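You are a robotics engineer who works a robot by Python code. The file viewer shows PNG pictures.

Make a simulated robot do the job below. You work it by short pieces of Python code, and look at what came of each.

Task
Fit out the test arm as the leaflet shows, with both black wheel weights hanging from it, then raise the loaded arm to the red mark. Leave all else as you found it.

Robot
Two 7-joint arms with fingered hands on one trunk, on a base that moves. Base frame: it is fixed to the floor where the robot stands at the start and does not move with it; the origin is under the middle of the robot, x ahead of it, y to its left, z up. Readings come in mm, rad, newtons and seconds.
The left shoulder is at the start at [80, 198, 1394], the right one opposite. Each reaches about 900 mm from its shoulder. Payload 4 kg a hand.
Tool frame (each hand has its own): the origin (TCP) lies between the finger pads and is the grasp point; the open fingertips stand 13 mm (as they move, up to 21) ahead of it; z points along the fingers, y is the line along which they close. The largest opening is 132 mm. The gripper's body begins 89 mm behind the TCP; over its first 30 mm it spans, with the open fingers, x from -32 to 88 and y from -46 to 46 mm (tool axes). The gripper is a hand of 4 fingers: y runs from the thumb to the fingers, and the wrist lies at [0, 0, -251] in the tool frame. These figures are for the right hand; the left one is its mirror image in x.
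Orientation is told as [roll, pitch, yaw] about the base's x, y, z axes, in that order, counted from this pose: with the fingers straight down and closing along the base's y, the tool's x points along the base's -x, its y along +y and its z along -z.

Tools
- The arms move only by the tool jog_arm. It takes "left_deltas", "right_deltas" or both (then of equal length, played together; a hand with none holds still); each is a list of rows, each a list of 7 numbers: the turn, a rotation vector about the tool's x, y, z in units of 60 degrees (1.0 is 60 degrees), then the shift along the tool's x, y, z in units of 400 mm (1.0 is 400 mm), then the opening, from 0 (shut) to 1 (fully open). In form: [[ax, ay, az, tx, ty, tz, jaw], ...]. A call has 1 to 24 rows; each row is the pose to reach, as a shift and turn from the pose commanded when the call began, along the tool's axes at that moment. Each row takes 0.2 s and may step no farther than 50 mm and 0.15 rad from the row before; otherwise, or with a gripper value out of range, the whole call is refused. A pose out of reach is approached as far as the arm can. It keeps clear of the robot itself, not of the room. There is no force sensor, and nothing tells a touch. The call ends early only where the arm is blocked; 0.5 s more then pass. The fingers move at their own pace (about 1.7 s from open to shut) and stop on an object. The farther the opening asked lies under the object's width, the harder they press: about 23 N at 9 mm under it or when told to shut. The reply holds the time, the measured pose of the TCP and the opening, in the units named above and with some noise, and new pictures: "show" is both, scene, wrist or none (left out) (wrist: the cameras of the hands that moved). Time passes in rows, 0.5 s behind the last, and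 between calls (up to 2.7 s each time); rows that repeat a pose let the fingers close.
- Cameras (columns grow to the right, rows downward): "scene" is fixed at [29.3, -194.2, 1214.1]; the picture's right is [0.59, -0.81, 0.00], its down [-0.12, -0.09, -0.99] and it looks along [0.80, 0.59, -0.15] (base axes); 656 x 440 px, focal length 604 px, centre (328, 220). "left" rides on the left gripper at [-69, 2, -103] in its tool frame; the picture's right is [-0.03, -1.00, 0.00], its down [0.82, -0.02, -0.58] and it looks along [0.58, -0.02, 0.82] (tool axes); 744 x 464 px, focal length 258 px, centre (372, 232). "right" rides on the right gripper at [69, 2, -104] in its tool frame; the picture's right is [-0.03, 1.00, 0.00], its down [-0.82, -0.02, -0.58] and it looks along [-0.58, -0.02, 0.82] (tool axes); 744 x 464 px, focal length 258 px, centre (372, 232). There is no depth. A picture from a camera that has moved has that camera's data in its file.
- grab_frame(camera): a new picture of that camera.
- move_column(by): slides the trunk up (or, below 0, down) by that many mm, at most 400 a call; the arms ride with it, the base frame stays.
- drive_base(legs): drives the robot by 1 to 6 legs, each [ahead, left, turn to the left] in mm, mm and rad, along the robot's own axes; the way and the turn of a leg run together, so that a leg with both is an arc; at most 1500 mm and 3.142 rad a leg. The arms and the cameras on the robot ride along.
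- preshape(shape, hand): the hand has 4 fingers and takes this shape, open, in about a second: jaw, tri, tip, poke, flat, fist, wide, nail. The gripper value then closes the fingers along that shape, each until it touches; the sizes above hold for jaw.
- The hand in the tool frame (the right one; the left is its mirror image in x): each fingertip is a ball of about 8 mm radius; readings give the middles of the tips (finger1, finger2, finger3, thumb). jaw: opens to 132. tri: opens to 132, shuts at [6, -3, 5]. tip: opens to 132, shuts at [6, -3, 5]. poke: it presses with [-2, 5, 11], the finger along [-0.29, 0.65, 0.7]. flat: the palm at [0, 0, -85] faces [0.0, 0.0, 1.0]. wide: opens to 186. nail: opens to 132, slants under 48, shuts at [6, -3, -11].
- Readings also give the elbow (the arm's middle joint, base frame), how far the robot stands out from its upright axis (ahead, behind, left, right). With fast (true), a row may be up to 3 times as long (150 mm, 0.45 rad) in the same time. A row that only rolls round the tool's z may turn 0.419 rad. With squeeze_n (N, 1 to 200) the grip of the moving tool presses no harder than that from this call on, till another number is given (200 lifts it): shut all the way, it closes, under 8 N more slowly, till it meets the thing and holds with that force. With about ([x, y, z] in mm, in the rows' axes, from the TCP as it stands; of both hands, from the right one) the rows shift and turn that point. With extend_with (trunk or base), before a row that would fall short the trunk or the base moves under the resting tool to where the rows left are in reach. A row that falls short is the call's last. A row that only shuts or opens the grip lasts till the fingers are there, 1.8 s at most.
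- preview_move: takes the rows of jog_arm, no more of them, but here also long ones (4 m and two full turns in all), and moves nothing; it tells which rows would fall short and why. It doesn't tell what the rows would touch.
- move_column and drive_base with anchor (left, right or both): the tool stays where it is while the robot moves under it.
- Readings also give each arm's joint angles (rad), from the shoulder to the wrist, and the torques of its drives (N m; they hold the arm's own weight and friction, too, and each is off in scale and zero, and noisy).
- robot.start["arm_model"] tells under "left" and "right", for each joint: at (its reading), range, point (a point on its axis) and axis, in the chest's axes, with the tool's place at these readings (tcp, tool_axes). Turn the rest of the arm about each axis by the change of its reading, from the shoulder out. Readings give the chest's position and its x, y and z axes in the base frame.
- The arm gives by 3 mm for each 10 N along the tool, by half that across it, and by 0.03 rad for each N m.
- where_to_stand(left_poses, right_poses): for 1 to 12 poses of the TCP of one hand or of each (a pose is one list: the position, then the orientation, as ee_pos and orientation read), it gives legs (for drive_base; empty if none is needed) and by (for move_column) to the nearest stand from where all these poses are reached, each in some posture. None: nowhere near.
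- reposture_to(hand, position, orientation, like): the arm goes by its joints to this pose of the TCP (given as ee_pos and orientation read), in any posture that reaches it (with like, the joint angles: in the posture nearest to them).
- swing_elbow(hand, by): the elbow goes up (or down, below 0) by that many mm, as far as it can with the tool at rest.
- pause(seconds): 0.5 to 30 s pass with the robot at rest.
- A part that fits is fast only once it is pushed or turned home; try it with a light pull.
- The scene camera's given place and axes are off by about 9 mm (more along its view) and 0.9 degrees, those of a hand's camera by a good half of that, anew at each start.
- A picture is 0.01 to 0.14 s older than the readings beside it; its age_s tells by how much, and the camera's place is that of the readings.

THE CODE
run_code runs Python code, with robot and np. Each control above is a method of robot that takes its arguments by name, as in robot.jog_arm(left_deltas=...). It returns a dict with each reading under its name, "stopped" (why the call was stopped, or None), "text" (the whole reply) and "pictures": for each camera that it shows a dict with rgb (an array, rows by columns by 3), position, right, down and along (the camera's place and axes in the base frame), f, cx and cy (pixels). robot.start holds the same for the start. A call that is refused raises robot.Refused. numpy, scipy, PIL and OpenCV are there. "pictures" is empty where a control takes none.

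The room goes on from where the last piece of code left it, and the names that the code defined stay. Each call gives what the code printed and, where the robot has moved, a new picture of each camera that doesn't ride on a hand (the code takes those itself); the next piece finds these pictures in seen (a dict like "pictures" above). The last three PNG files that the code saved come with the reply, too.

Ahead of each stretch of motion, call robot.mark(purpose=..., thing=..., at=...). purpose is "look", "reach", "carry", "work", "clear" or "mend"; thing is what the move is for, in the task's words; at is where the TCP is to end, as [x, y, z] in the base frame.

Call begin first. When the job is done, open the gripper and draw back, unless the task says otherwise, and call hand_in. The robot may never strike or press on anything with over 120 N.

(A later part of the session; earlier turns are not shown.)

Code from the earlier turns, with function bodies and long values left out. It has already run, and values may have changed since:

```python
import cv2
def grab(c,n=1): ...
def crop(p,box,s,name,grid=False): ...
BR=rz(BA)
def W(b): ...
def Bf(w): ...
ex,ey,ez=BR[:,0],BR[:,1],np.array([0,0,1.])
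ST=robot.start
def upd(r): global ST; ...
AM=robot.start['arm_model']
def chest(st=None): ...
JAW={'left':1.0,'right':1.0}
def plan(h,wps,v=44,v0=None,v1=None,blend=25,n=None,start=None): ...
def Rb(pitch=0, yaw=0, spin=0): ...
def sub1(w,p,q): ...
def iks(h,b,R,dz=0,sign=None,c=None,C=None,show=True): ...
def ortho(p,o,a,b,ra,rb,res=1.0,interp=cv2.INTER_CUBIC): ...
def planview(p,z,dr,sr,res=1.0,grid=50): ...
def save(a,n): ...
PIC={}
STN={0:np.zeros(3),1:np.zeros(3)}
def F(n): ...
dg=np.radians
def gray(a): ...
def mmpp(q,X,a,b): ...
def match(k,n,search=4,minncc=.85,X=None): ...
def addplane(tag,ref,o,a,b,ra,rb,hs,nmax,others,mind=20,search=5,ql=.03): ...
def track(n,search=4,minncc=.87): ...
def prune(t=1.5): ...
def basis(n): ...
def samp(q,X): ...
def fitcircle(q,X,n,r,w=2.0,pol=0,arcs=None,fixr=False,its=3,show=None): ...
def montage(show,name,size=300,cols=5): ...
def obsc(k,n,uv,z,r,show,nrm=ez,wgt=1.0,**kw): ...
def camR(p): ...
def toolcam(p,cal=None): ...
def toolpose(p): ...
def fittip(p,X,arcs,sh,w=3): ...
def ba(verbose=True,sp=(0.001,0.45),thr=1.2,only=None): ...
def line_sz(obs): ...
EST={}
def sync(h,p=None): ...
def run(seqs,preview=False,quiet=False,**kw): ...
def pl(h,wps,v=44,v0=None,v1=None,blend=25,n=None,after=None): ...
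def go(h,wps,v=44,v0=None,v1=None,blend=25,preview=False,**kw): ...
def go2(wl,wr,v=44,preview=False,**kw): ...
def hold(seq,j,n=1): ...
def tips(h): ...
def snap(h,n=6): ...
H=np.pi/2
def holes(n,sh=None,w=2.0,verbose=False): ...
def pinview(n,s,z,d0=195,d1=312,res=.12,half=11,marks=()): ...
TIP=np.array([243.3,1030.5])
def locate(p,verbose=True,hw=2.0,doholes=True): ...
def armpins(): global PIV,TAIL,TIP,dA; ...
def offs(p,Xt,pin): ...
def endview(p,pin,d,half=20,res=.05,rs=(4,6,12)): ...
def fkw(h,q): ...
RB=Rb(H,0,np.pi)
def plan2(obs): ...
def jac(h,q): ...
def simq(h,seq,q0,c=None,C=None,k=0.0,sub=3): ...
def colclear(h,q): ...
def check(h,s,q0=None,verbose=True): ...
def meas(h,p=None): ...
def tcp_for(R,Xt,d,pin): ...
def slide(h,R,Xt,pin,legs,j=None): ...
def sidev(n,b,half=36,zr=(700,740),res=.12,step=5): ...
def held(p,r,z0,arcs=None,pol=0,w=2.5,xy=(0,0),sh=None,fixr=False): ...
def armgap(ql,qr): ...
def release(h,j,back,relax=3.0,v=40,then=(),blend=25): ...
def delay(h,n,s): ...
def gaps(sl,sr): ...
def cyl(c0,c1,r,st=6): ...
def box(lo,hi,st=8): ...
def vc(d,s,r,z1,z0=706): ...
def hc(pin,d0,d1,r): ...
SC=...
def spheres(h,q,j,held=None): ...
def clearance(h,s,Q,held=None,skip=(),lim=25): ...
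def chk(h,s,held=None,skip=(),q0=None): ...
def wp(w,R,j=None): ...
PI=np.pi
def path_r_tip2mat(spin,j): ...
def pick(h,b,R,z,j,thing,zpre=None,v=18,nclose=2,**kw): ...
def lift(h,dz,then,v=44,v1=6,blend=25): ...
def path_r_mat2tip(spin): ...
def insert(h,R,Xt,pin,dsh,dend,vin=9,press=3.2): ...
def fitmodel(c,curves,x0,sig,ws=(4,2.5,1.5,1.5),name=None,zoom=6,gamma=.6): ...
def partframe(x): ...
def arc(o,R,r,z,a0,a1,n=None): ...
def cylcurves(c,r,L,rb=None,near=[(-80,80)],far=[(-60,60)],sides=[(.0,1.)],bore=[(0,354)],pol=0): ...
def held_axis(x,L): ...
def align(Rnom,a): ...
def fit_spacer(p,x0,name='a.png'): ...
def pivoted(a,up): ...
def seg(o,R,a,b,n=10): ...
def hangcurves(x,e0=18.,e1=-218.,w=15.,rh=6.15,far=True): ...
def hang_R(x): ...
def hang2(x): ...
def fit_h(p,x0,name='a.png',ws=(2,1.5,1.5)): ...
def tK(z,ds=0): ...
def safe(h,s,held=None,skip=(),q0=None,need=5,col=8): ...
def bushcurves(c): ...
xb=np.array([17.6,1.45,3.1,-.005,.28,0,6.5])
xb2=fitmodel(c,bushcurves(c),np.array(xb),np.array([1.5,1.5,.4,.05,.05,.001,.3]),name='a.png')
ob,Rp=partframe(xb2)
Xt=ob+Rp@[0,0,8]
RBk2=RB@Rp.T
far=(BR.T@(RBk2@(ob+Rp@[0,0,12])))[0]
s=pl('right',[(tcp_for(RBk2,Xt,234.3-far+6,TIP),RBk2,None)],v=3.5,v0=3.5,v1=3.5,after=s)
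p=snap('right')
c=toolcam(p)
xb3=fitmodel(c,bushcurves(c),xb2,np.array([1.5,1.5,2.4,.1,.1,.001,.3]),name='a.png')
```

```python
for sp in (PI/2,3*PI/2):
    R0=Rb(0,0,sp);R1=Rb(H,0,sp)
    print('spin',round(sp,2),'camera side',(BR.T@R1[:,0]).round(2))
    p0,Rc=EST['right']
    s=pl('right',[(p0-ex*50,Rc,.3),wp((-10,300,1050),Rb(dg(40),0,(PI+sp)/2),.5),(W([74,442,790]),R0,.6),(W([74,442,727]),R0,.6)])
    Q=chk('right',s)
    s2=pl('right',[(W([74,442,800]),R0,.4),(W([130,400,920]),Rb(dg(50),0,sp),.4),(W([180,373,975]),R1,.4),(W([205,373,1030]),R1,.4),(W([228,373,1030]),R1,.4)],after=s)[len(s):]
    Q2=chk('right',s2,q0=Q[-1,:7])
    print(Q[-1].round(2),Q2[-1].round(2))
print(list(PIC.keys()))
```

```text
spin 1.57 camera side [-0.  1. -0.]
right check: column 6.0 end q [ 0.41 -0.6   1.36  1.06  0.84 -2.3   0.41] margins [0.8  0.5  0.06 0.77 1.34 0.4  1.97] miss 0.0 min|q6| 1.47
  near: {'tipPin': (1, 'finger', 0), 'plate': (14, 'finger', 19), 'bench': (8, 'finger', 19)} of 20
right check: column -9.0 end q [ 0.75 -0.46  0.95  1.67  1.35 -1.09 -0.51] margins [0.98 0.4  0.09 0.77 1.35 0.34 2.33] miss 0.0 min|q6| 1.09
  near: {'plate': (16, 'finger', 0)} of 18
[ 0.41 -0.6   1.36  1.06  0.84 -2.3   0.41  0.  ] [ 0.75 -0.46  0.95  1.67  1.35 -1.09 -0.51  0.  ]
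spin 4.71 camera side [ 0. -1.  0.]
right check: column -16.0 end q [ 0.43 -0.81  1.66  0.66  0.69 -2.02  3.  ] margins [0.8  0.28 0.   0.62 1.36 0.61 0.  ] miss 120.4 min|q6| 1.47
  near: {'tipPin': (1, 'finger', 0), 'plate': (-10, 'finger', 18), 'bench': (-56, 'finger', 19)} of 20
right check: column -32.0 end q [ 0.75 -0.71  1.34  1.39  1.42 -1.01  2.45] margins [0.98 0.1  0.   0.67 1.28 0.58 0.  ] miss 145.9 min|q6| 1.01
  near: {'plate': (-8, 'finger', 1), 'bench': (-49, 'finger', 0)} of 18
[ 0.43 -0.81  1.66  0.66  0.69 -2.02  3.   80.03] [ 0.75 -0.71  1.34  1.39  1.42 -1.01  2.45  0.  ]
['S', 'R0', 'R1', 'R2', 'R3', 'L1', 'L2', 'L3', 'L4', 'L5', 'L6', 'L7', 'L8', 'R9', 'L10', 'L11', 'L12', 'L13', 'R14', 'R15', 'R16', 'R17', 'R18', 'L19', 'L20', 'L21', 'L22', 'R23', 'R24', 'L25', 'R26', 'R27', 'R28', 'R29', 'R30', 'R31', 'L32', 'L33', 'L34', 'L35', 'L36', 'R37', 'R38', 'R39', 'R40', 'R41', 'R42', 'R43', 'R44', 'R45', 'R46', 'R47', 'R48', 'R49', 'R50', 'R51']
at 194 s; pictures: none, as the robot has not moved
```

```python
sp=PI/2;R0=Rb(0,0,sp);R1=Rb(H,0,sp)
p0,Rc=EST['right']
s=pl('right',[(p0-ex*50,Rc,.3),wp((-10,300,1050),Rb(dg(40),0,(PI+sp)/2),.5),(W([74,442,790]),R0,.6),(W([74,442,727]),R0,.6)])
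Q=simq('right',s,ST['right_joint angles'])
s2=pl('right',[(W([74,442,800]),R0,.4),(W([130,400,920]),Rb(dg(50),0,sp),.4),(W([180,373,975]),R1,.4),(W([205,373,1030]),R1,.4),(W([228,373,1030]),R1,.4)],after=s)[len(s):]
Q2=simq('right',s2,Q[-1,:7])
for x,q in zip(s+s2,np.vstack([Q,Q2])): print(Bf(x[0]).round(),Bf(x[0]-251*x[1][:,2]).round(),q[:7].round(2),round(colclear('right',q)))
print(Bf(chest()[0]))
save(np.vstack([planview(F(n),724.8,(20,130),(270,620),.3) for n in('R49','R50')]),'a.png')
print([ (n,Bf(F(n)['position']).round()) for n in PIC if n[0]=='R'])
```

```text
[ 201.  245. 1014.] [ -39.  246. 1087.] [ 1.01 -0.38  1.58  0.8   1.47 -1.47  1.03] 33
[ 173.  247. 1009.] [ -66.  246. 1086.] [ 1.07 -0.44  1.6   0.87  1.52 -1.56  1.03] 31
[167. 253. 990.] [ -66.  247. 1083.] [ 1.07 -0.45  1.59  0.88  1.51 -1.63  0.97] 31
[165. 261. 970.] [ -60.  250. 1080.] [ 1.06 -0.45  1.58  0.88  1.47 -1.69  0.91] 30
[162. 268. 949.] [ -53.  254. 1076.] [ 1.03 -0.45  1.57  0.89  1.42 -1.73  0.85] 27
[160. 275. 928.] [ -45.  261. 1072.] [ 1.01 -0.46  1.55  0.91  1.37 -1.77  0.78] 25
[157. 283. 907.] [ -36.  270. 1067.] [ 0.97 -0.47  1.54  0.93  1.3  -1.8   0.72] 21
[155. 290. 887.] [ -26.  281. 1061.] [ 0.93 -0.49  1.52  0.96  1.22 -1.81  0.65] 17
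[152. 297. 866.] [ -15.  294. 1054.] [ 0.89 -0.5   1.5   0.99  1.13 -1.82  0.59] 15
[145. 311. 853.] [  -6.  306. 1053.] [ 0.85 -0.52  1.5   1.    1.09 -1.88  0.55] 13
[136. 328. 844.] [   2.  317. 1056.] [ 0.81 -0.54  1.52  1.01  1.09 -1.98  0.54] 14
[126. 346. 836.] [  12.  331. 1059.] [ 0.77 -0.56  1.54  1.02  1.08 -2.07  0.54] 12
[117. 363. 827.] [  22.  346. 1059.] [ 0.72 -0.58  1.55  1.02  1.07 -2.16  0.53] 14
[107. 381. 819.] [  34.  364. 1058.] [ 0.66 -0.6   1.56  1.02  1.05 -2.25  0.53] 11
[ 98. 399. 811.] [  45.  384. 1056.] [ 0.6  -0.62  1.57  1.02  1.03 -2.32  0.53] 10
[ 88. 416. 802.] [  57.  406. 1051.] [ 0.53 -0.64  1.58  1.02  1.01 -2.4   0.54] 9
[ 79. 434. 794.] [  69.  430. 1044.] [ 0.45 -0.65  1.59  1.01  0.99 -2.47  0.55] 8
[ 74. 442. 767.] [  74.  442. 1018.] [ 0.41 -0.64  1.51  1.03  0.93 -2.43  0.5 ] 6
[ 74. 442. 740.] [ 74. 442. 991.] [ 0.41 -0.62  1.41  1.06  0.87 -2.34  0.44] 10
[ 74. 442. 727.] [ 74. 442. 978.] [ 0.41 -0.6   1.36  1.06  0.84 -2.3   0.41] 12
[ 74. 442. 746.] [ 74. 442. 997.] [ 0.41 -0.62  1.42  1.06  0.88 -2.36  0.45] 9
[ 74. 442. 783.] [  74.  442. 1034.] [ 0.41 -0.64  1.53  1.04  0.98 -2.5   0.55] 6
[ 79. 438. 810.] [  60.  438. 1060.] [ 0.44 -0.68  1.57  1.12  1.04 -2.53  0.56] 4
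[ 87. 432. 827.] [  37.  432. 1073.] [ 0.49 -0.71  1.53  1.26  1.04 -2.44  0.48] 0
[ 95. 426. 845.] [  15.  426. 1083.] [ 0.54 -0.73  1.49  1.38  1.05 -2.35  0.39] -1
[103. 420. 862.] [  -6.  420. 1088.] [ 0.6  -0.75  1.44  1.49  1.07 -2.25  0.31] -5
[111. 414. 879.] [ -26.  414. 1090.] [ 0.65 -0.75  1.39  1.58  1.1  -2.15  0.22] -4
[119. 408. 897.] [ -43.  408. 1088.] [ 0.71 -0.75  1.33  1.65  1.13 -2.04  0.13] -5
[127. 402. 914.] [ -58.  402. 1083.] [ 0.76 -0.74  1.28  1.71  1.17 -1.93  0.04] -9
[136. 397. 926.] [ -69.  397. 1072.] [ 0.81 -0.73  1.2   1.75  1.2  -1.79 -0.07] -5
[145. 392. 936.] [ -76.  392. 1055.] [ 0.84 -0.72  1.13  1.78  1.25 -1.65 -0.18] -8
[154. 387. 946.] [ -81.  387. 1036.] [ 0.87 -0.69  1.05  1.8   1.3  -1.51 -0.31] -6
[163. 382. 956.] [ -81.  382. 1016.] [ 0.88 -0.67  0.98  1.79  1.36 -1.37 -0.44] -3
[172. 377. 966.] [-78. 377. 995.] [ 0.88 -0.63  0.9   1.78  1.45 -1.24 -0.58] 1
[182. 374. 981.] [-69. 374. 985.] [ 0.87 -0.58  0.86  1.76  1.51 -1.15 -0.68] 4
[ 199.  373. 1014.] [ -52.  373. 1014.] [ 0.82 -0.54  0.92  1.74  1.44 -1.13 -0.57] 13
[ 216.  373. 1030.] [ -35.  373. 1030.] [ 0.78 -0.5   0.95  1.7   1.38 -1.12 -0.52] 21
[ 228.  373. 1030.] [ -23.  373. 1030.] [ 0.75 -0.46  0.95  1.67  1.35 -1.09 -0.51] 26
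[-318.558  788.061 1172.4  ]
[('R0', array([-172.,  -54., 1227.])), ('R1', array([ 248.,  619., 1225.])), ('R2', array([  34.,  325., 1139.])), ('R3', array([ 34., 325., 940.])), ('R9', array([ 13., 248., 888.])), ('R14', array([ 13., 254., 837.])), ('R15', array([ 12., 246., 860.])), ('R16', array([  91.,  247., 1097.])), ('R17', array([ 190.,  246., 1097.])), ('R18', array([  85.,  247., 1096.])), ('R23', array([  85.,  247., 1096.])), ('R24', array([215., 744., 873.])), ('R26', array([  90.,  247., 1098.])), ('R27', array([ 181.,  247., 1098.])), ('R28', array([209., 846., 871.])), ('R29', array([  91.,  246., 1096.])), ('R30', array([ 167.,  246., 1096.])), ('R31', array([  85.,  247., 1096.])), ('R37', array([  88., 1117.,  877.])), ('R38', array([  88., 1014.,  959.])), ('R39', array([  90.,  249., 1057.])), ('R40', array([ 114.,  250., 1054.])), ('R41', array([ 118.,  248., 1051.])), ('R42', array([ 128.,  250., 1052.])), ('R43', array([ 150.,  249., 1052.])), ('R44', array([266., 793., 837.])), ('R45', array([267., 789., 802.])), ('R46', array([267., 794., 837.])), ('R47', array([268., 787., 803.])), ('R48', array([267., 789., 803.])), ('R49', array([269., 795., 837.])), ('R50', array([ 103.,  247., 1107.])), ('R51', array([ 144.,  249., 1106.]))]
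at 194 s; pictures: a.png
```

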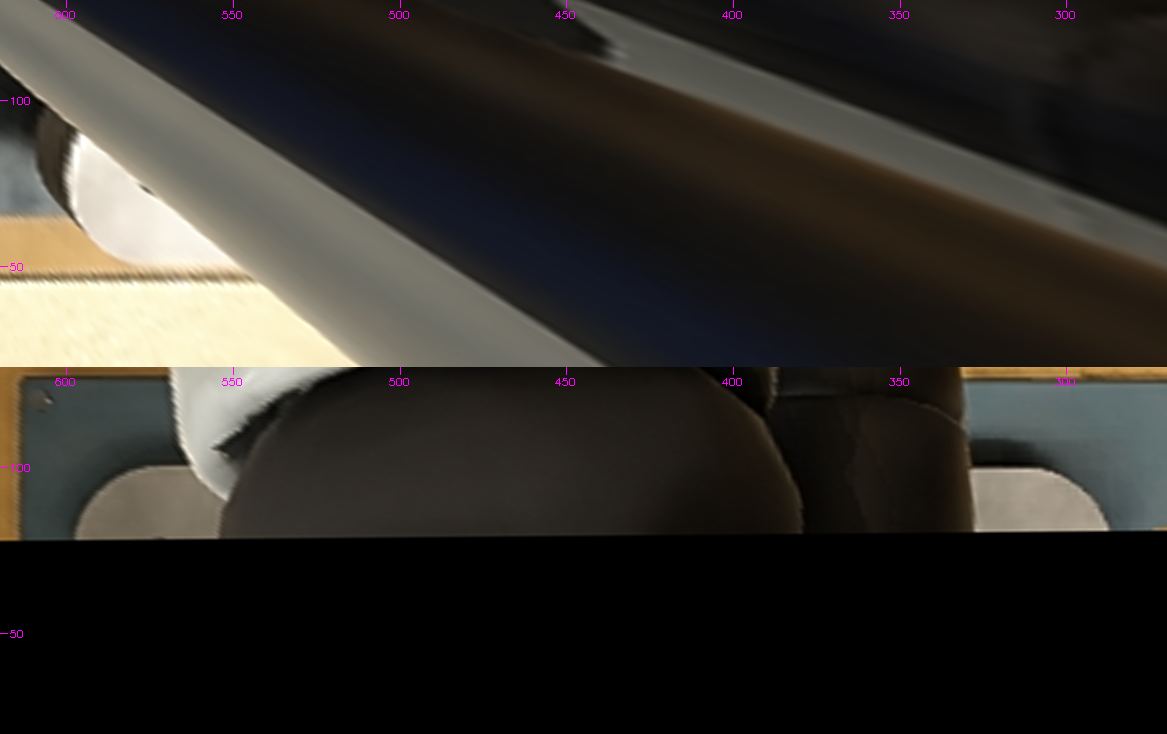

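```python
def simopt(h,seq,q0,off,start):
    c,C=chest();c2=c+BR@np.array(off,float)
    Q=simq(h,seq,q0,c2,C);cl=np.array([colclear(h,q) for q in Q]);return Q,cl
p0,Rc=EST['right']
for off in [(0,0,0),(0,0,80),(0,0,140),(-50,0,0),(-80,0,0),(0,80,0),(-40,60,0),(-40,0,60),(0,80,60)]:
    o=BR@np.array(off,float)
    st=(p0-ex*50+o,Rc);JAW0=JAW['right']
    s0=plan('right',[(p0-ex*50,Rc,.3)],start=(p0,Rc));q0=simq('right',s0,ST['right_joint angles'])[-1,:7]
    s=plan('right',[wp((10,330,1040),Rb(dg(30),0,(PI+sp)/2),.5),(W([74,442,780]),R0,.6),(W([74,442,727]),R0,.6)],start=st)
    s2=plan('right',[(W([74,442,760]),R0,.4),(W([150,380,860]),Rb(dg(45),0,sp),.4),(W([180,373,975]),R1,.4),(W([205,373,1030]),R1,.4),(W([228,373,1030]),R1,.4)],start=s[-1][:2])
    Q,cl=simopt('right',s+s2,q0,off,st);n=len(s)
    c,C=chest();c2=c+o
    r=[]
    for h,b,R in [('right',(80,125,722),Rb(dg(10),dg(-30),PI)),('right',(157,995,722),Rb(dg(0),dg(60),PI)),('right',(162,1082,722),Rb(dg(10),dg(60),PI)),('left',(284,1100,722),Rb(dg(10),0,0)),('left',(257,945,735),Rb(0,0,0)),('left',(215,503,1030),Rb(H,0,0))]:
        x=iks(h,b,R,c=c2,C=C,show=False);r.append(0 if x is None else len(x))
    print(off,'down',cl[:n].min().round(),'up',cl[n:].min().round(),'miss',Q[:,7].max().round(1),Q[-1,:7].round(2),r)
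```

```text
(0, 0, 0) down 5.0 up -8.0 miss 0.0 [ 0.75 -0.53  1.06  1.6   1.36 -1.07 -0.56] [6, 4, 4, 7, 7, 3]
(0, 0, 80) down 10.0 up -12.0 miss 0.0 [ 0.75 -0.59  1.01  1.46  1.53 -0.95 -0.9 ] [5, 3, 0, 6, 6, 6]
(0, 0, 140) down 12.0 up -8.0 miss 0.0 [ 0.75 -0.55  0.9   1.37  1.67 -0.91 -1.13] [4, 0, 0, 5, 5, 7]
(-50, 0, 0) down 26.0 up 9.0 miss 0.0 [ 0.65 -0.4   1.06  1.44  1.26 -0.97 -0.56] [5, 5, 0, 6, 5, 3]
(-80, 0, 0) down 29.0 up 20.0 miss 0.0 [ 0.6  -0.32  1.06  1.34  1.21 -0.91 -0.57] [5, 0, 0, 5, 6, 3]
(0, 80, 0) down 33.0 up 19.0 miss 0.0 [ 0.91 -0.34  1.09  1.32  1.55 -1.19 -0.65] [4, 6, 6, 7, 7, 4]
(-40, 60, 0) down 32.0 up 19.0 miss 0.0 [ 0.79 -0.29  1.07  1.29  1.44 -1.08 -0.64] [4, 5, 4, 8, 5, 4]
(-40, 0, 60) down 22.0 up 0.0 miss 0.0 [ 0.67 -0.47  1.01  1.39  1.4  -0.89 -0.81] [4, 0, 0, 5, 5, 5]
(0, 80, 60) down 33.0 up 16.0 miss 0.0 [ 0.91 -0.38  1.03  1.25  1.64 -1.13 -0.86] [0, 6, 5, 7, 6, 4]
at 194 s; pictures: none, as the robot has not moved
```

```python
print(ST['left_joint angles'],AM['left']['range'],AM['right']['range'])
for off in [(0,0,0),(0,50,0),(0,65,0),(0,80,0),(-20,50,0),(-20,65,0)]:
    o=BR@np.array(off,float)
    pL,RL=EST['left']
    s=plan('left',[(W([100,900,820]),Rb(0,dg(-40),0),.4),(W([88,759,722]),Rb(0,dg(-40),0),.4),(W([88,759,780]),Rb(0,dg(-40),0),.4),(W([150,560,960]),Rb(dg(60),dg(-20),0),.4),(W([200,503,1030]),Rb(H,0,0),.4),(W([222,503,1030]),Rb(H,0,0),.4)],start=(pL+o,RL))
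    QL,cl=simopt('left',s,ST['left_joint angles'],off,None)
    s0=plan('right',[(p0-ex*50,Rc,.3)],start=(p0,Rc));q0=simq('right',s0,ST['right_joint angles'])[-1,:7]
    s=plan('right',[wp((10,330,1040),Rb(dg(30),0,(PI+sp)/2),.5),(W([74,442,780]),R0,.6),(W([74,442,727]),R0,.6),(W([74,442,760]),R0,.4),(W([150,380,860]),Rb(dg(45),0,sp),.4),(W([180,373,975]),R1,.4),(W([228,373,1030]),R1,.4),(W([210,243,1030]),RB,.4)],start=(p0-ex*50+o,Rc))
    QR,cr=simopt('right',s,q0,off,None)
    print(off,'L col',cl.min().round(),'miss',QL[:,7].max().round(1),QL[-1,:7].round(2),'R col',cr.min().round(),QR[-1,:7].round(2),'gap',round(armgap(QL[-1],QR[-1])))
```

```text
[0.785, -0.25, 1.347, 0.981, 0.848, -1.534, 1.567] [[-1.8675, 1.8675], [-1.15192, 2.16421], [-0.45379, 1.65806], [0.03491, 2.56563], [-2.86234, 2.86234], [-2.86234, 2.86234], [-3.00197, 3.00197]] [[-1.8675, 1.8675], [-1.15192, 2.16421], [-0.45379, 1.65806], [0.03491, 2.56563], [-2.86234, 2.86234], [-2.86234, 2.86234], [-3.00197, 3.00197]]
(0, 0, 0) L col -10.0 miss 0.0 [-1.14  0.76 -0.21  1.48 -0.97 -1.43  3.  ] R col -10.0 [ 1.02 -0.32  1.29  1.    1.7  -1.27  0.8 ] gap 157
(0, 50, 0) L col -8.0 miss 28.1 [-1.18  0.59  0.37  1.   -1.   -1.45  3.  ] R col 6.0 [ 1.08 -0.13  1.24  0.8   1.77 -1.33  0.75] gap 145
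(0, 65, 0) L col -10.0 miss 48.0 [-1.19  0.49  0.63  0.81 -1.02 -1.46  3.  ] R col 13.0 [ 1.09 -0.07  1.22  0.74  1.79 -1.34  0.73] gap 145
(0, 80, 0) L col -8.0 miss 61.7 [-1.2   0.96 -0.42  1.51 -0.97 -1.49  3.  ] R col 19.0 [ 1.11  0.    1.19  0.68  1.81 -1.35  0.71] gap 139
(-20, 50, 0) L col -5.0 miss 5.8 [-1.15  1.04 -0.44  1.27 -1.04 -1.4   3.  ] R col 9.0 [ 1.04 -0.08  1.22  0.76  1.75 -1.28  0.73] gap 152
(-20, 65, 0) L col -7.0 miss 50.0 [-1.16  1.08 -0.44  1.23 -1.04 -1.41  3.  ] R col 15.0 [ 1.05 -0.02  1.19  0.7   1.77 -1.29  0.71] gap 150
at 194 s; pictures: none, as the robot has not moved
```

```python
for off in [(0,0,0),(0,50,0),(0,65,0),(0,80,0),(-20,50,0),(-20,65,0)]:
    o=BR@np.array(off,float)
    pL,RL=EST['left']
    s=plan('left',[wp((140,1100,1000),Rb(dg(5),0,.3),.4),wp((135,900,1020),Rb(dg(0),dg(-30),.5),.4),(W([88,759,760]),Rb(0,dg(-40),1),.4),(W([88,759,722]),Rb(0,dg(-40),1),.4),(W([88,759,760]),Rb(0,dg(-40),1),.4),wp((10,600,1030),Rb(dg(40),dg(-30),1.5),.4),(W([190,503,1030]),Rb(H,0,2),.4),(W([222,503,1030]),Rb(H,0,2),.4)],start=(pL+o,RL))
    QL,cl=simopt('left',s,ST['left_joint angles'],off,None)
    print(off,'L col',cl.min().round(),cl.argmin(),len(cl),'miss',QL[:,7].max().round(1),QL[-1,:7].round(2),'gap',round(armgap(QL[-1],QR[-1])))
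```

```text
(0, 0, 0) L col 12.0 10 36 miss 0.0 [-1.14  0.36  0.71  0.83 -1.03 -1.4   1.19] gap 157
(0, 50, 0) L col 13.0 8 36 miss 0.0 [-1.18  0.61  0.54  0.64 -1.08 -1.43  1.32] gap 139
(0, 65, 0) L col 11.0 8 36 miss 0.0 [-1.19  0.7   0.47  0.58 -1.09 -1.43  1.36] gap 132
(0, 80, 0) L col 11.0 8 37 miss 0.0 [-1.2   0.81  0.38  0.51 -1.11 -1.44  1.42] gap 126
(-20, 50, 0) L col 23.0 9 36 miss 0.0 [-1.15  0.66  0.49  0.61 -1.09 -1.38  1.32] gap 154
(-20, 65, 0) L col 24.0 9 36 miss 0.0 [-1.16  0.76  0.42  0.55 -1.11 -1.39  1.37] gap 148
at 194 s; pictures: none, as the robot has not moved
```

```python
robot.mark(purpose='work',thing='third brass bush',at=tcp_for(RBk2,Xt,247-far,TIP).tolist())
run({'right':slide('right',RBk2,Xt,TIP,[(247-far+2.0,3.5,3.5,2)])});tips('right')
p=snap('right');locate(p);c=toolcam(p)
xb4=fitmodel(c,bushcurves(c),xb3,np.array([1.5,1.5,2.4,.1,.1,.001,.3]))
offs(p,partframe(xb4)[0]+partframe(xb4)[1]@[0,0,12],TIP)
crop(p,(280,60,500,280),4,'b.png')
pl_=grab('left',2);crop(pl_,(0,0,744,464),1.5,'a.png')
```

```text
right at [ 227.5  245.7 1014.4] err [-1.2  0.6  0.3] rot [-2. -9.  1.] grip 11.5 q [ 0.97 -0.3   1.53  0.78  1.44 -1.42  1.03] t 195.7
right tips [[18.0, 18.6, 4.7], [-17.5, 6.4, 4.5], [-17.7, -4.3, 5.3], [17.6, -14.6, 4.0]] w 11.5
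pic R52
R52 tracked 25 holes 8 med 0.05 max 0.21 pn [ 0.2  0.7 -0.2] [-0.  -0.9  0.1] []
fit [17.278  2.102  2.827  0.021  0.27  -0.     6.734] sd [0.164 0.074 0.408 0.014 0.014 0.001 0.092] med 0.26 n 61
part at [ 247.06  243.53 1030.27] off pin (s,z) [ 0.29 -0.06] axis [ 0.96  -0.004 -0.281]
at 196 s; pictures: scene, b.png, a.png
```

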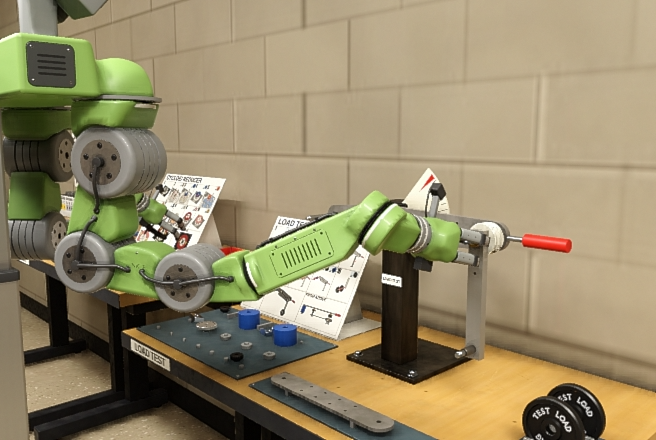

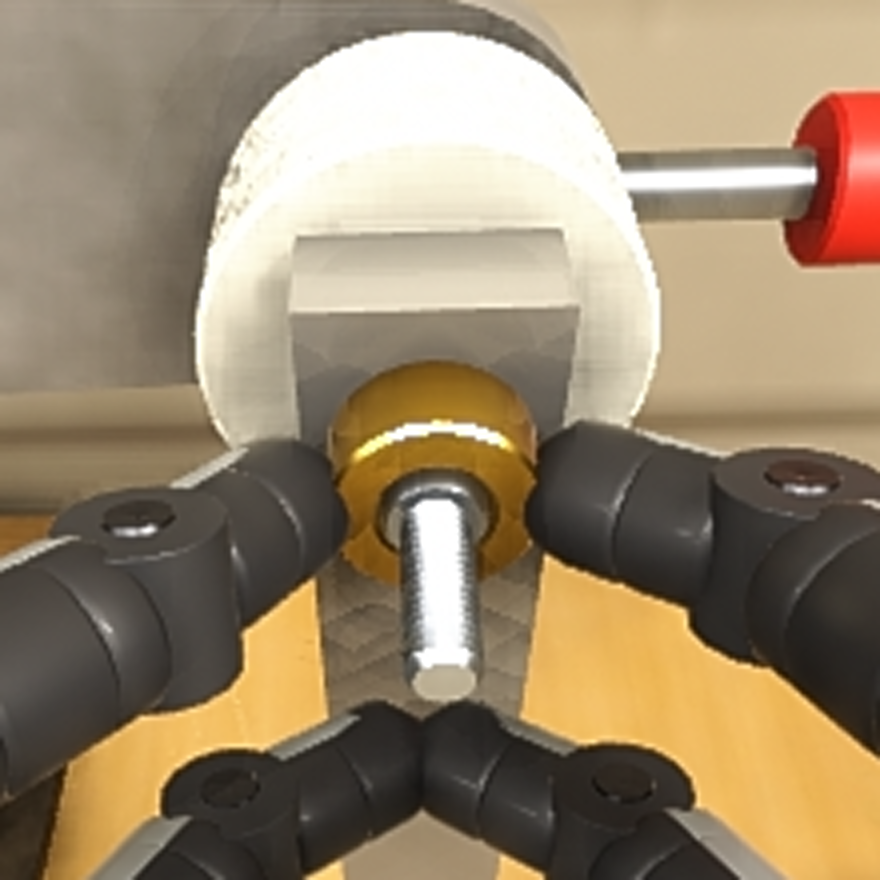

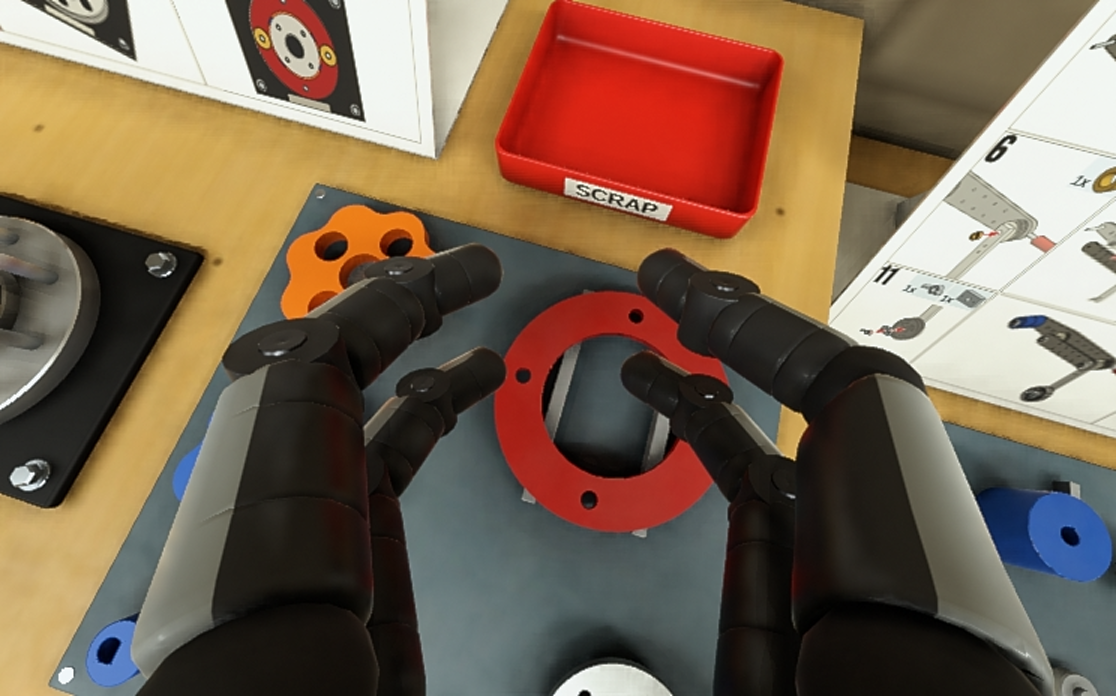

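```python
sync('right',p)
p0,Rc=EST['right']
s=[(p0-ex*1.5,Rc,.3),(p0-ex*2,Rc,.3)]
s=pl('right',[(p0-ex*55,Rc,.42)],v=30,v0=6,v1=12,after=s)
robot.mark(purpose='clear',thing='third brass bush',at=s[-1][0].tolist())
run({'right':s},squeeze_n=200)
c_,C_=chest();leg=C_.T@(BR@np.array([-20.,65,0]));print(leg,BR.T@C_[:,0])
robot.mark(purpose='reach',thing='front plate',at=W([74,442,727]).tolist())
r=upd(robot.drive_base(legs=[[float(leg[0]),float(leg[1]),0.]]));print(r['text'][:300])
CURST=3;STN[3]=np.zeros(3)
print(Bf(chest()[0]),BR.T@chest()[1][:,0])
p=snap('right');locate(p);sync('right',p)
q=snap('left');locate(q,doholes=False);print(Bf(meas('left')[0]));print(STN)
crop(p,(0,0,744,464),1.6,'b.png')
```

```text
sync right [-1.3  0.4  0.5] [-1.5 -8.6  0.3]
right at [ 173.7  246.4 1015.4] err [1.2 1.  0.7] rot [-0.  1. -1.] grip 56.5 q [ 1.09 -0.45  1.6   0.87  1.55 -1.55  1.04] t 197.5
[-21.106  64.649  -0.033] [ 1.    -0.017 -0.002]
clock: 199.2
left_ee_pos: [1212.2, 1349.8, 920.7]
left_orientation: [0.004, -0.877, 0.088]
left_grip_width: 38.6
left_shape: tri
left_fingertips: [[-18.2, 27.2, 4.7], [18.1, 28.4, 4.8], [18.1, -26.7, 5.0], [-18.6, -28.0, 4.8]]
left_joint angles: [0.784, -0.25, 1.347, 0.981, 0.843, -1.532, 1.566]
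lef
[-338.607  855.708 1172.8  ] [ 1.    -0.017 -0.001]
pic R53
R53 tracked 69 holes 8 med 0.07 max 0.66 pn [-1.  -0.2  0.2] [-0.  -0.   0.4] []
sync right [-19.   66.8   1. ] [0.7 6.7 0.7]
pic L54
L54 tracked 9 holes 0 med 0.06 max 0.25 pn [ 0.2 -0.2  0.1] [ 0.1 -0.  -0.1] []
[ 224.369 1385.004  921.089]
{0: array([-0.376,  0.427,  0.001]), 1: array([0., 0., 0.]), 2: array([-0.067,  0.085,  0.001]), 3: array([-0.313, -0.329,  0.001])}
at 199 s; pictures: scene, b.png
```

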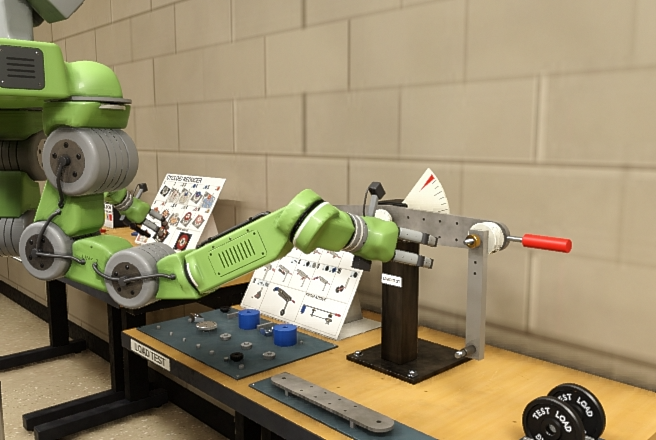

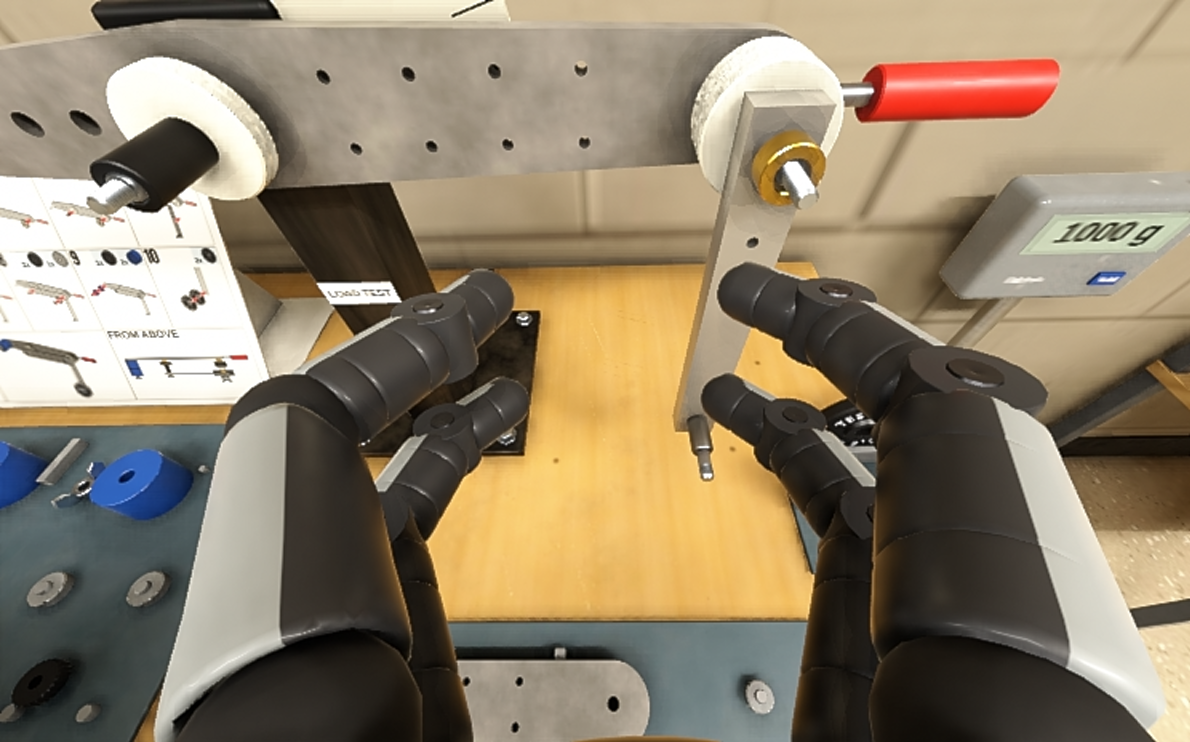

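```python
sync('left',q)
SC['bushT']=hc(TIP,235,247,12)
s=pl('right',[wp((-20,345,1060),Rb(dg(38),0,dg(145)),.55),(W([76,436,800]),Rb(dg(2),0,dg(93)),.6),(W([74,442,765]),R0,.6)],v=44,v1=8)
safe('right',s)
robot.mark(purpose='reach',thing='front plate',at=W([74,442,727]).tolist())
run({'right':s})
p=snap('right');locate(p,doholes=False)
crop(p,(0,0,744,464),1.6,'b.png')
save(planview(F(p['name']),724.8,(20,130),(270,620),.25),'a.png')
```

```text
sync left [-20.6  65.4   2.7] [ 2.6 -2.5  4. ]
right check: column 29.0 end q [ 0.55 -0.39  1.42  0.83  0.89 -2.37  0.33] margins [0.8  0.72 0.06 0.77 1.34 0.45 1.98] miss 0.0 min|q6| 1.58
  near: {} of 18
right at [ 73.3 440.  765.2] err [-0.7 -2.   0.2] rot [-1. -3.  1.] grip 77.5 q [ 0.56 -0.42  1.47  0.81  0.88 -2.35  0.3 ] t 203.4
pic R55
R55 tracked 5 holes 0 med 0.06 max 0.19 pn [ 0.2 -0.1  0.2] [ 0.4  0.1 -0.3] []
at 203 s; pictures: scene, b.png, a.png
```

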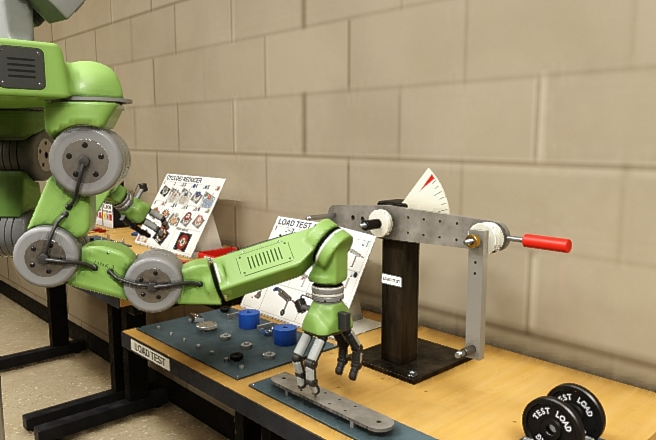

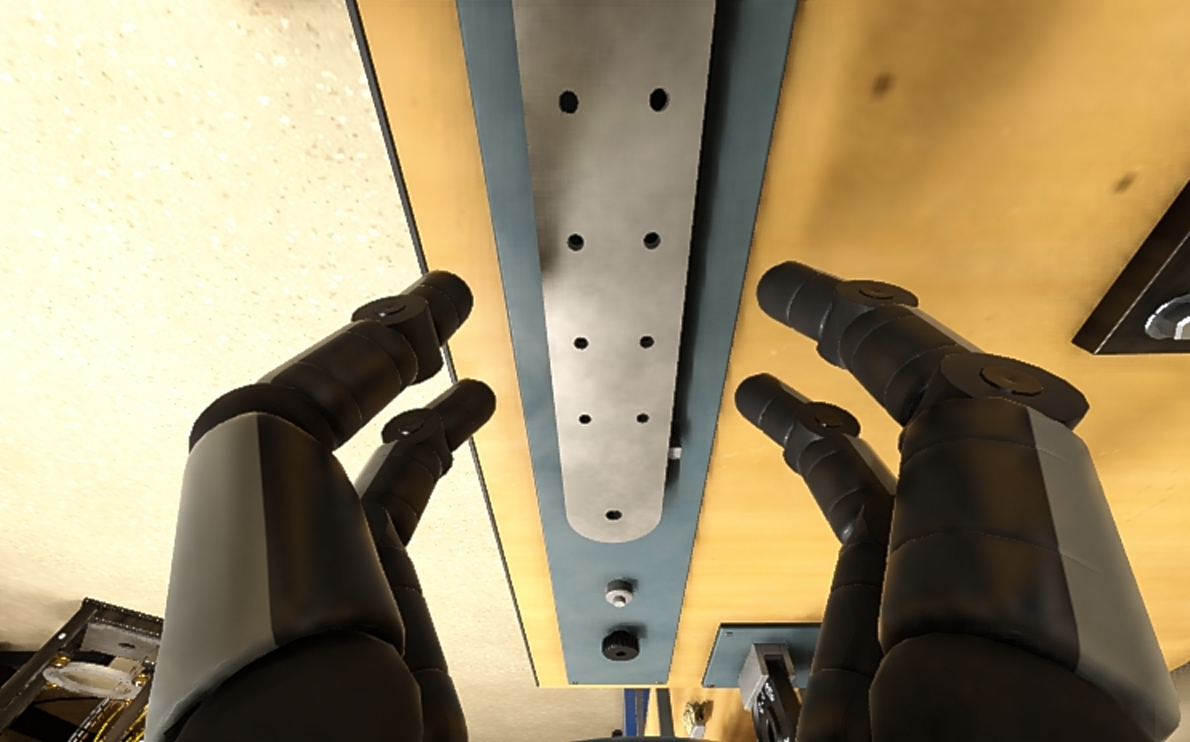

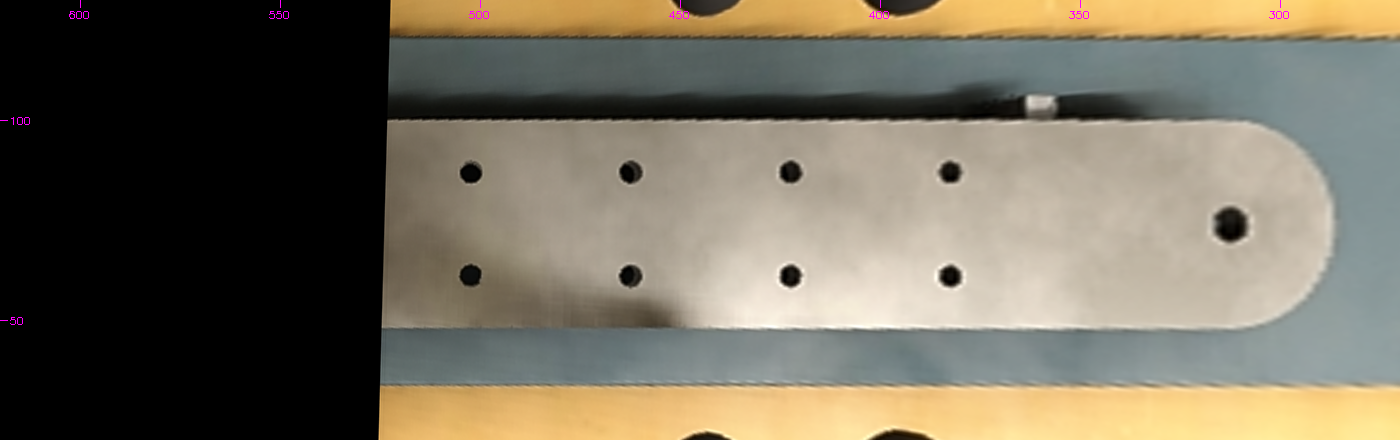

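```python
def platecurves(c,skip=(),edges=((-125,-40),(30,70))):
    def f(x):
        o,R=partframe(x);out=[]
        for a in(-60,-20,20,60):
            for b in(-13,13):
                if (a,b) not in skip: out.append((arc(o+R@[a,b,0],R,x[6],0,0,340,18),0))
        out.append((arc(o+R@[-130,0,0],R,x[7],0,0,345,24),0))
        for a0,a1 in edges:
            for sg in(1,-1): out.append((seg(o,R,[a0,sg*x[8],0],[a1,sg*x[8],0],20),0))
        out.append((arc(o+R@[-130,0,0],R,x[8],0,95,265,24),0))
        return out
    return f
t,R=toolpose(p);c=toolcam(p)
o=R.T@(W([74,442.3,724.8])-t);print(o)
xp=fitmodel(c,platecurves(c),np.r_[o,0,0,0,2.7,4.5,26],np.array([2,2,2,.02,.02,.02,.4,.4,.4]),ws=(2.5,2,1.5,1.5),name='a.png')
o,Rp=partframe(xp);print('top centre',Bf(t+R@o).round(2),'axes',(BR.T@R@Rp).round(4))
def edgev(n,d,sr,zr=(700,735),res=.12):
    q=F(n) if isinstance(n,str) else n
    im=ortho(q,W([d,0,0]),-ey,-ez,(-sr[1],-sr[0]),(-zr[1],-zr[0]),res).copy()
    for z in range(zr[0]+5,zr[1],5):
        Y=int((zr[1]-z)/res);cv2.putText(im,str(z),(2,Y+4),0,.35,(255,0,255),1)
        for x in range(30,im.shape[1],20): cv2.line(im,(x,Y),(x+1,Y),(255,0,255),1)
    return im
save(np.vstack([edgev(n,48,(300,450)) for n in('R3','R9','R14','S')]),'b.png')
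```

```text
[ 1.953  0.818 40.497]
fit [ 2.004  0.901 40.714  0.003  0.     0.002  2.751  4.31  26.075] sd [0.055 0.03  0.145 0.005 0.001 0.    0.026 0.113 0.044] med 0.12 n 272
top centre [ 74.08 442.35 724.58] axes [[ 0.001  1.    -0.   ]
 [ 1.    -0.001 -0.001]
 [-0.001 -0.    -1.   ]]
at 203 s; pictures: a.png, b.png
```

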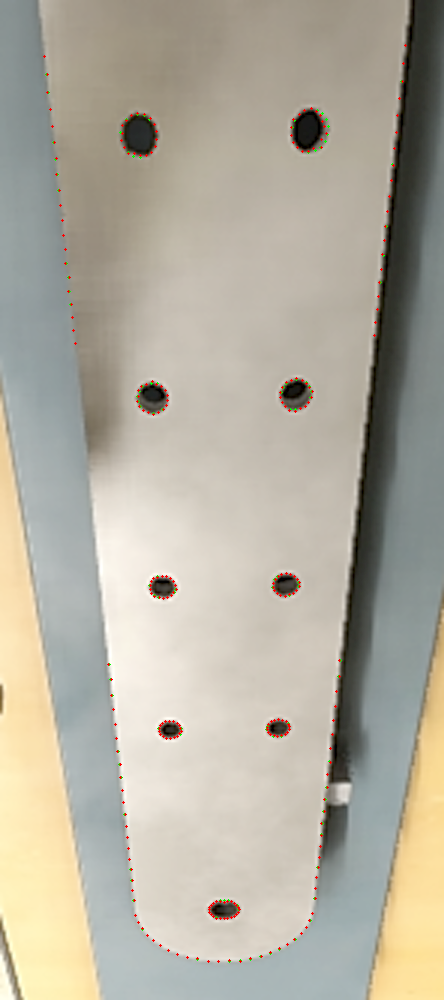

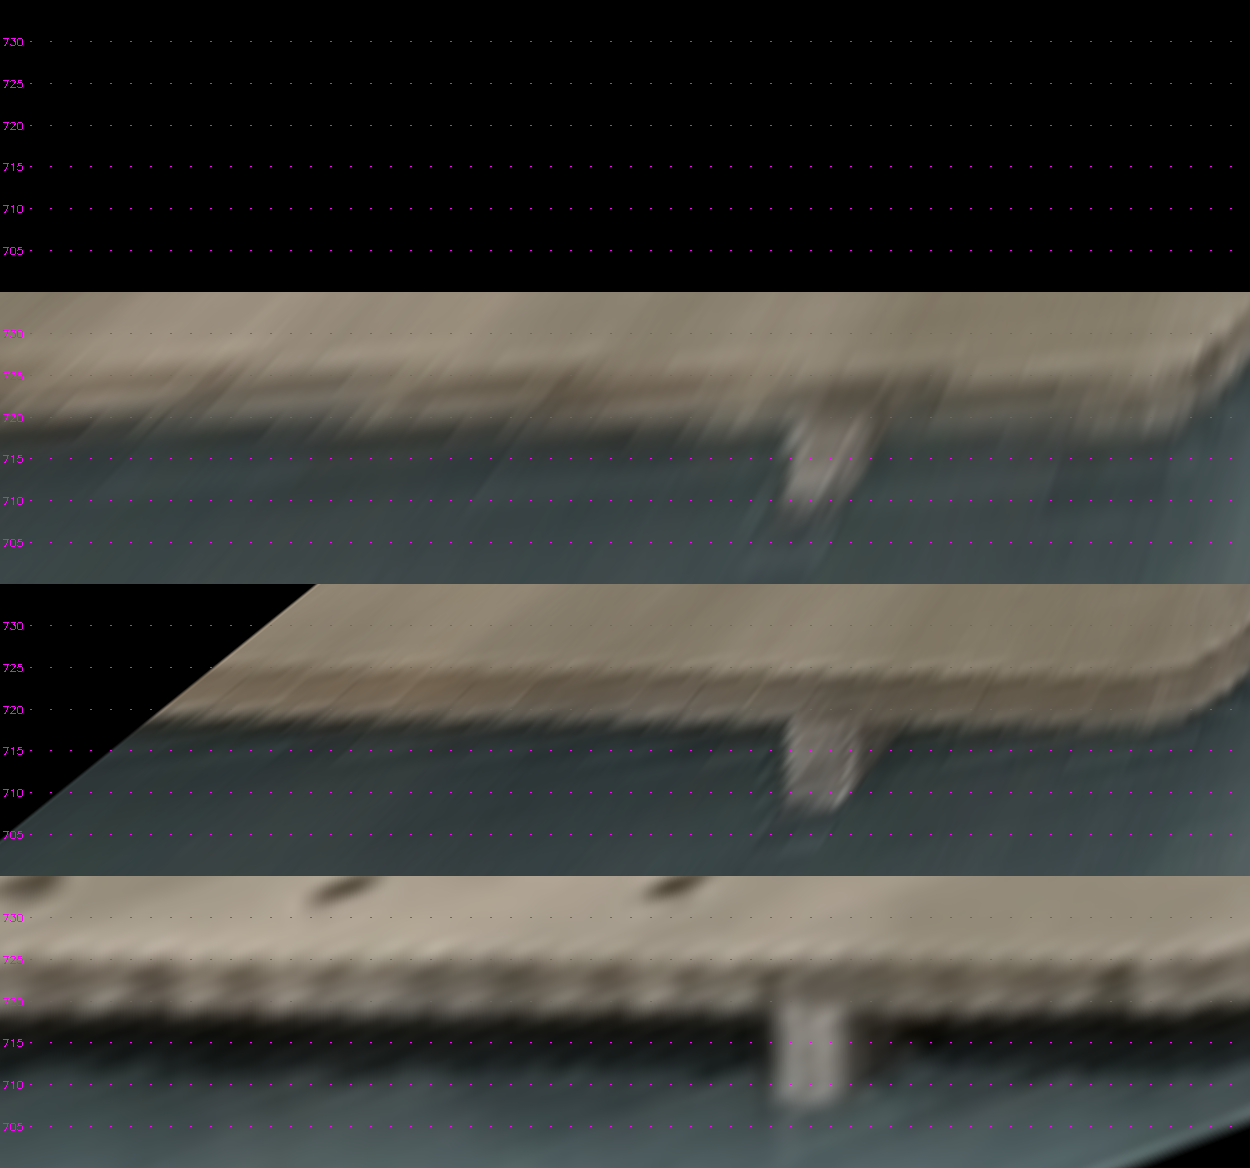

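```python
sync('right',p)
pick('right',(74.08,442.35),R0,726.3,.48,'front plate',v=16,nclose=3)
p=snap('right');t,R=toolpose(p);c=toolcam(p)
o=R.T@(W([74.08,442.35,724.6])-t);print(o)
xp=fitmodel(c,platecurves(c,edges=((-125,-50),(35,60))),np.r_[o,0,0,0,2.75,4.4,26.05],np.array([1.5,1.5,1.5,.03,.02,.02,.1,.3,.1]),ws=(2.5,2,1.5,1.5),name='a.png')
crop(p,(0,0,744,464),1.6,'b.png')
```

```text
sync right [-0.9 -1.6  0.3] [-1.  -2.8  0.5]
right at [ 74.8 442.3 724.4] err [ 0.7 -0.1 -1.9] rot [ 2.  2. -1.] grip 46.6 q [ 0.55 -0.4   1.35  0.83  0.79 -2.23  0.23] t 206.4
right tips [[18.0, 31.0, 4.8], [-17.8, 30.7, 5.2], [-18.5, -30.5, 5.4], [18.3, -31.6, 4.8]] w 46.6
pic R56
[-0.003 -0.915  0.11 ]
fit [-0.339  0.341 -0.197 -0.001 -0.002  0.     2.815  4.304 26.051] sd [0.044 0.025 0.084 0.003 0.001 0.    0.02  0.104 0.034] med 0.12 n 272
at 206 s; pictures: scene, a.png, b.png
```

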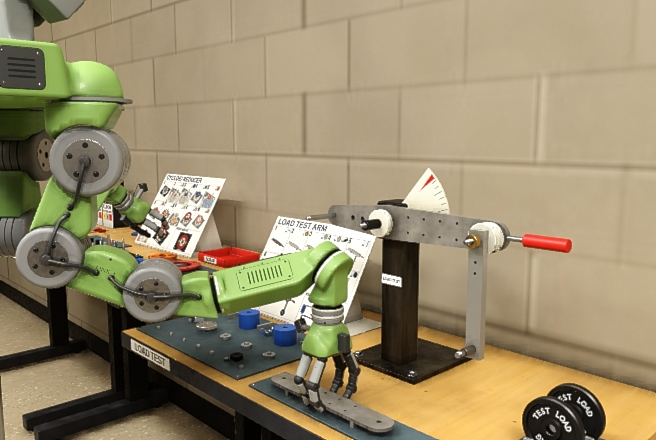

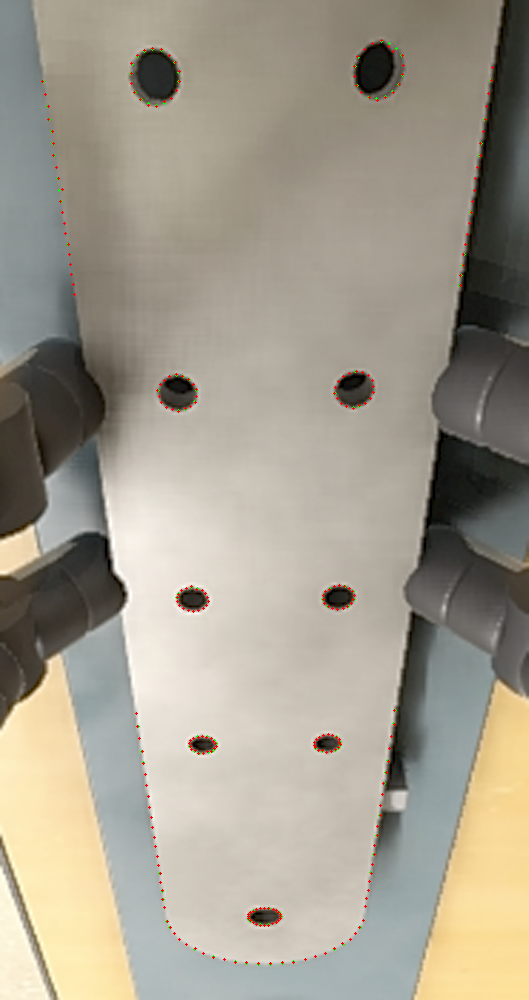

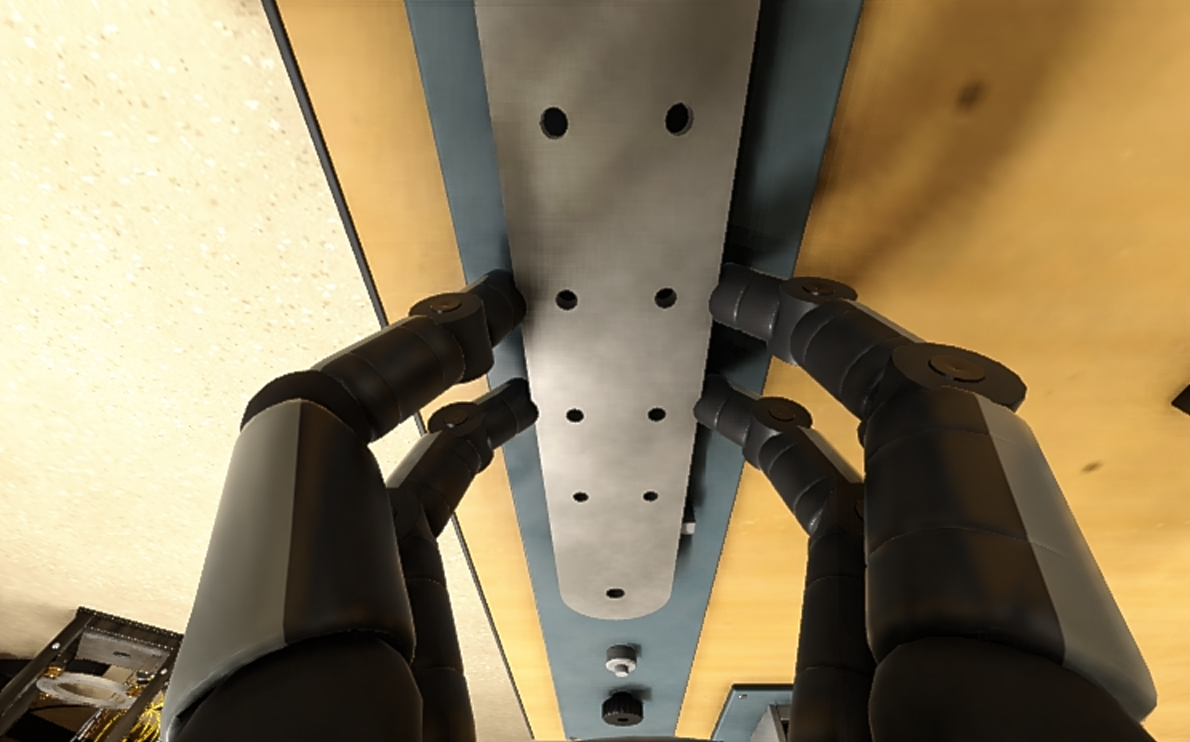

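```python
SC.pop('plate',None)
HP=[(x,y,3,6) for x in np.arange(-150,151,12) for y in(-20,0,20)]
s=lift('right',22,[(W([135,390,860]),Rb(dg(45),0,sp),0),(W([172,373.3,960]),Rb(dg(84),0,sp),0),(W([178,373.3,982]),R1,0)],v=40,v1=8)
safe('right',s,held=HP,skip=('bench',))
robot.mark(purpose='carry',thing='front plate',at=W([228,373.3,1030.3]).tolist())
run({'right':s});tips('right')
p=snap('right');locate(p);c=toolcam(p)
xp2=fitmodel(c,platecurves(c,edges=((-125,-50),(35,60))),xp,np.array([1.5,1.5,1.5,.03,.02,.02,.1,.3,.1]),ws=(2.5,2,1.5,1.5),name='a.png')
crop(p,(0,0,744,464),1.6,'b.png')
```

```text
right check: column 6.0 end q [ 0.96 -0.49  1.06  1.38  1.65 -1.2  -0.79] margins [0.9  0.58 0.24 0.79 1.21 0.57 2.21] miss 0.0 min|q6| 1.2
  near: {'bench': (11, 'finger', 0)} of 18
Traceback (most recent call last):
  File "code106", line 4, in <module>
    safe('right',s,held=HP,skip=('bench',))
    ~~~~^^^^^^^^^^^^^^^^^^^^^^^^^^^^^^^^^^^
  File "code83", line 5, in safe
    if bad or cl<col or Q[:,7].max()>3: raise RuntimeError(f'not run: {bad} column {cl:.0f} miss {Q[:,7].max():.1f}')
                                        ^^^^^^^^^^^^^^^^^^^^^^^^^^^^^^^^^^^^^^^^^^^^^^^^^^^^^^^^^^^^^^^^^^^^^^^^^^^^^
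RuntimeError: not run: {} column 6 miss 0.0
at 206 s; pictures: none, as the robot has not moved
```

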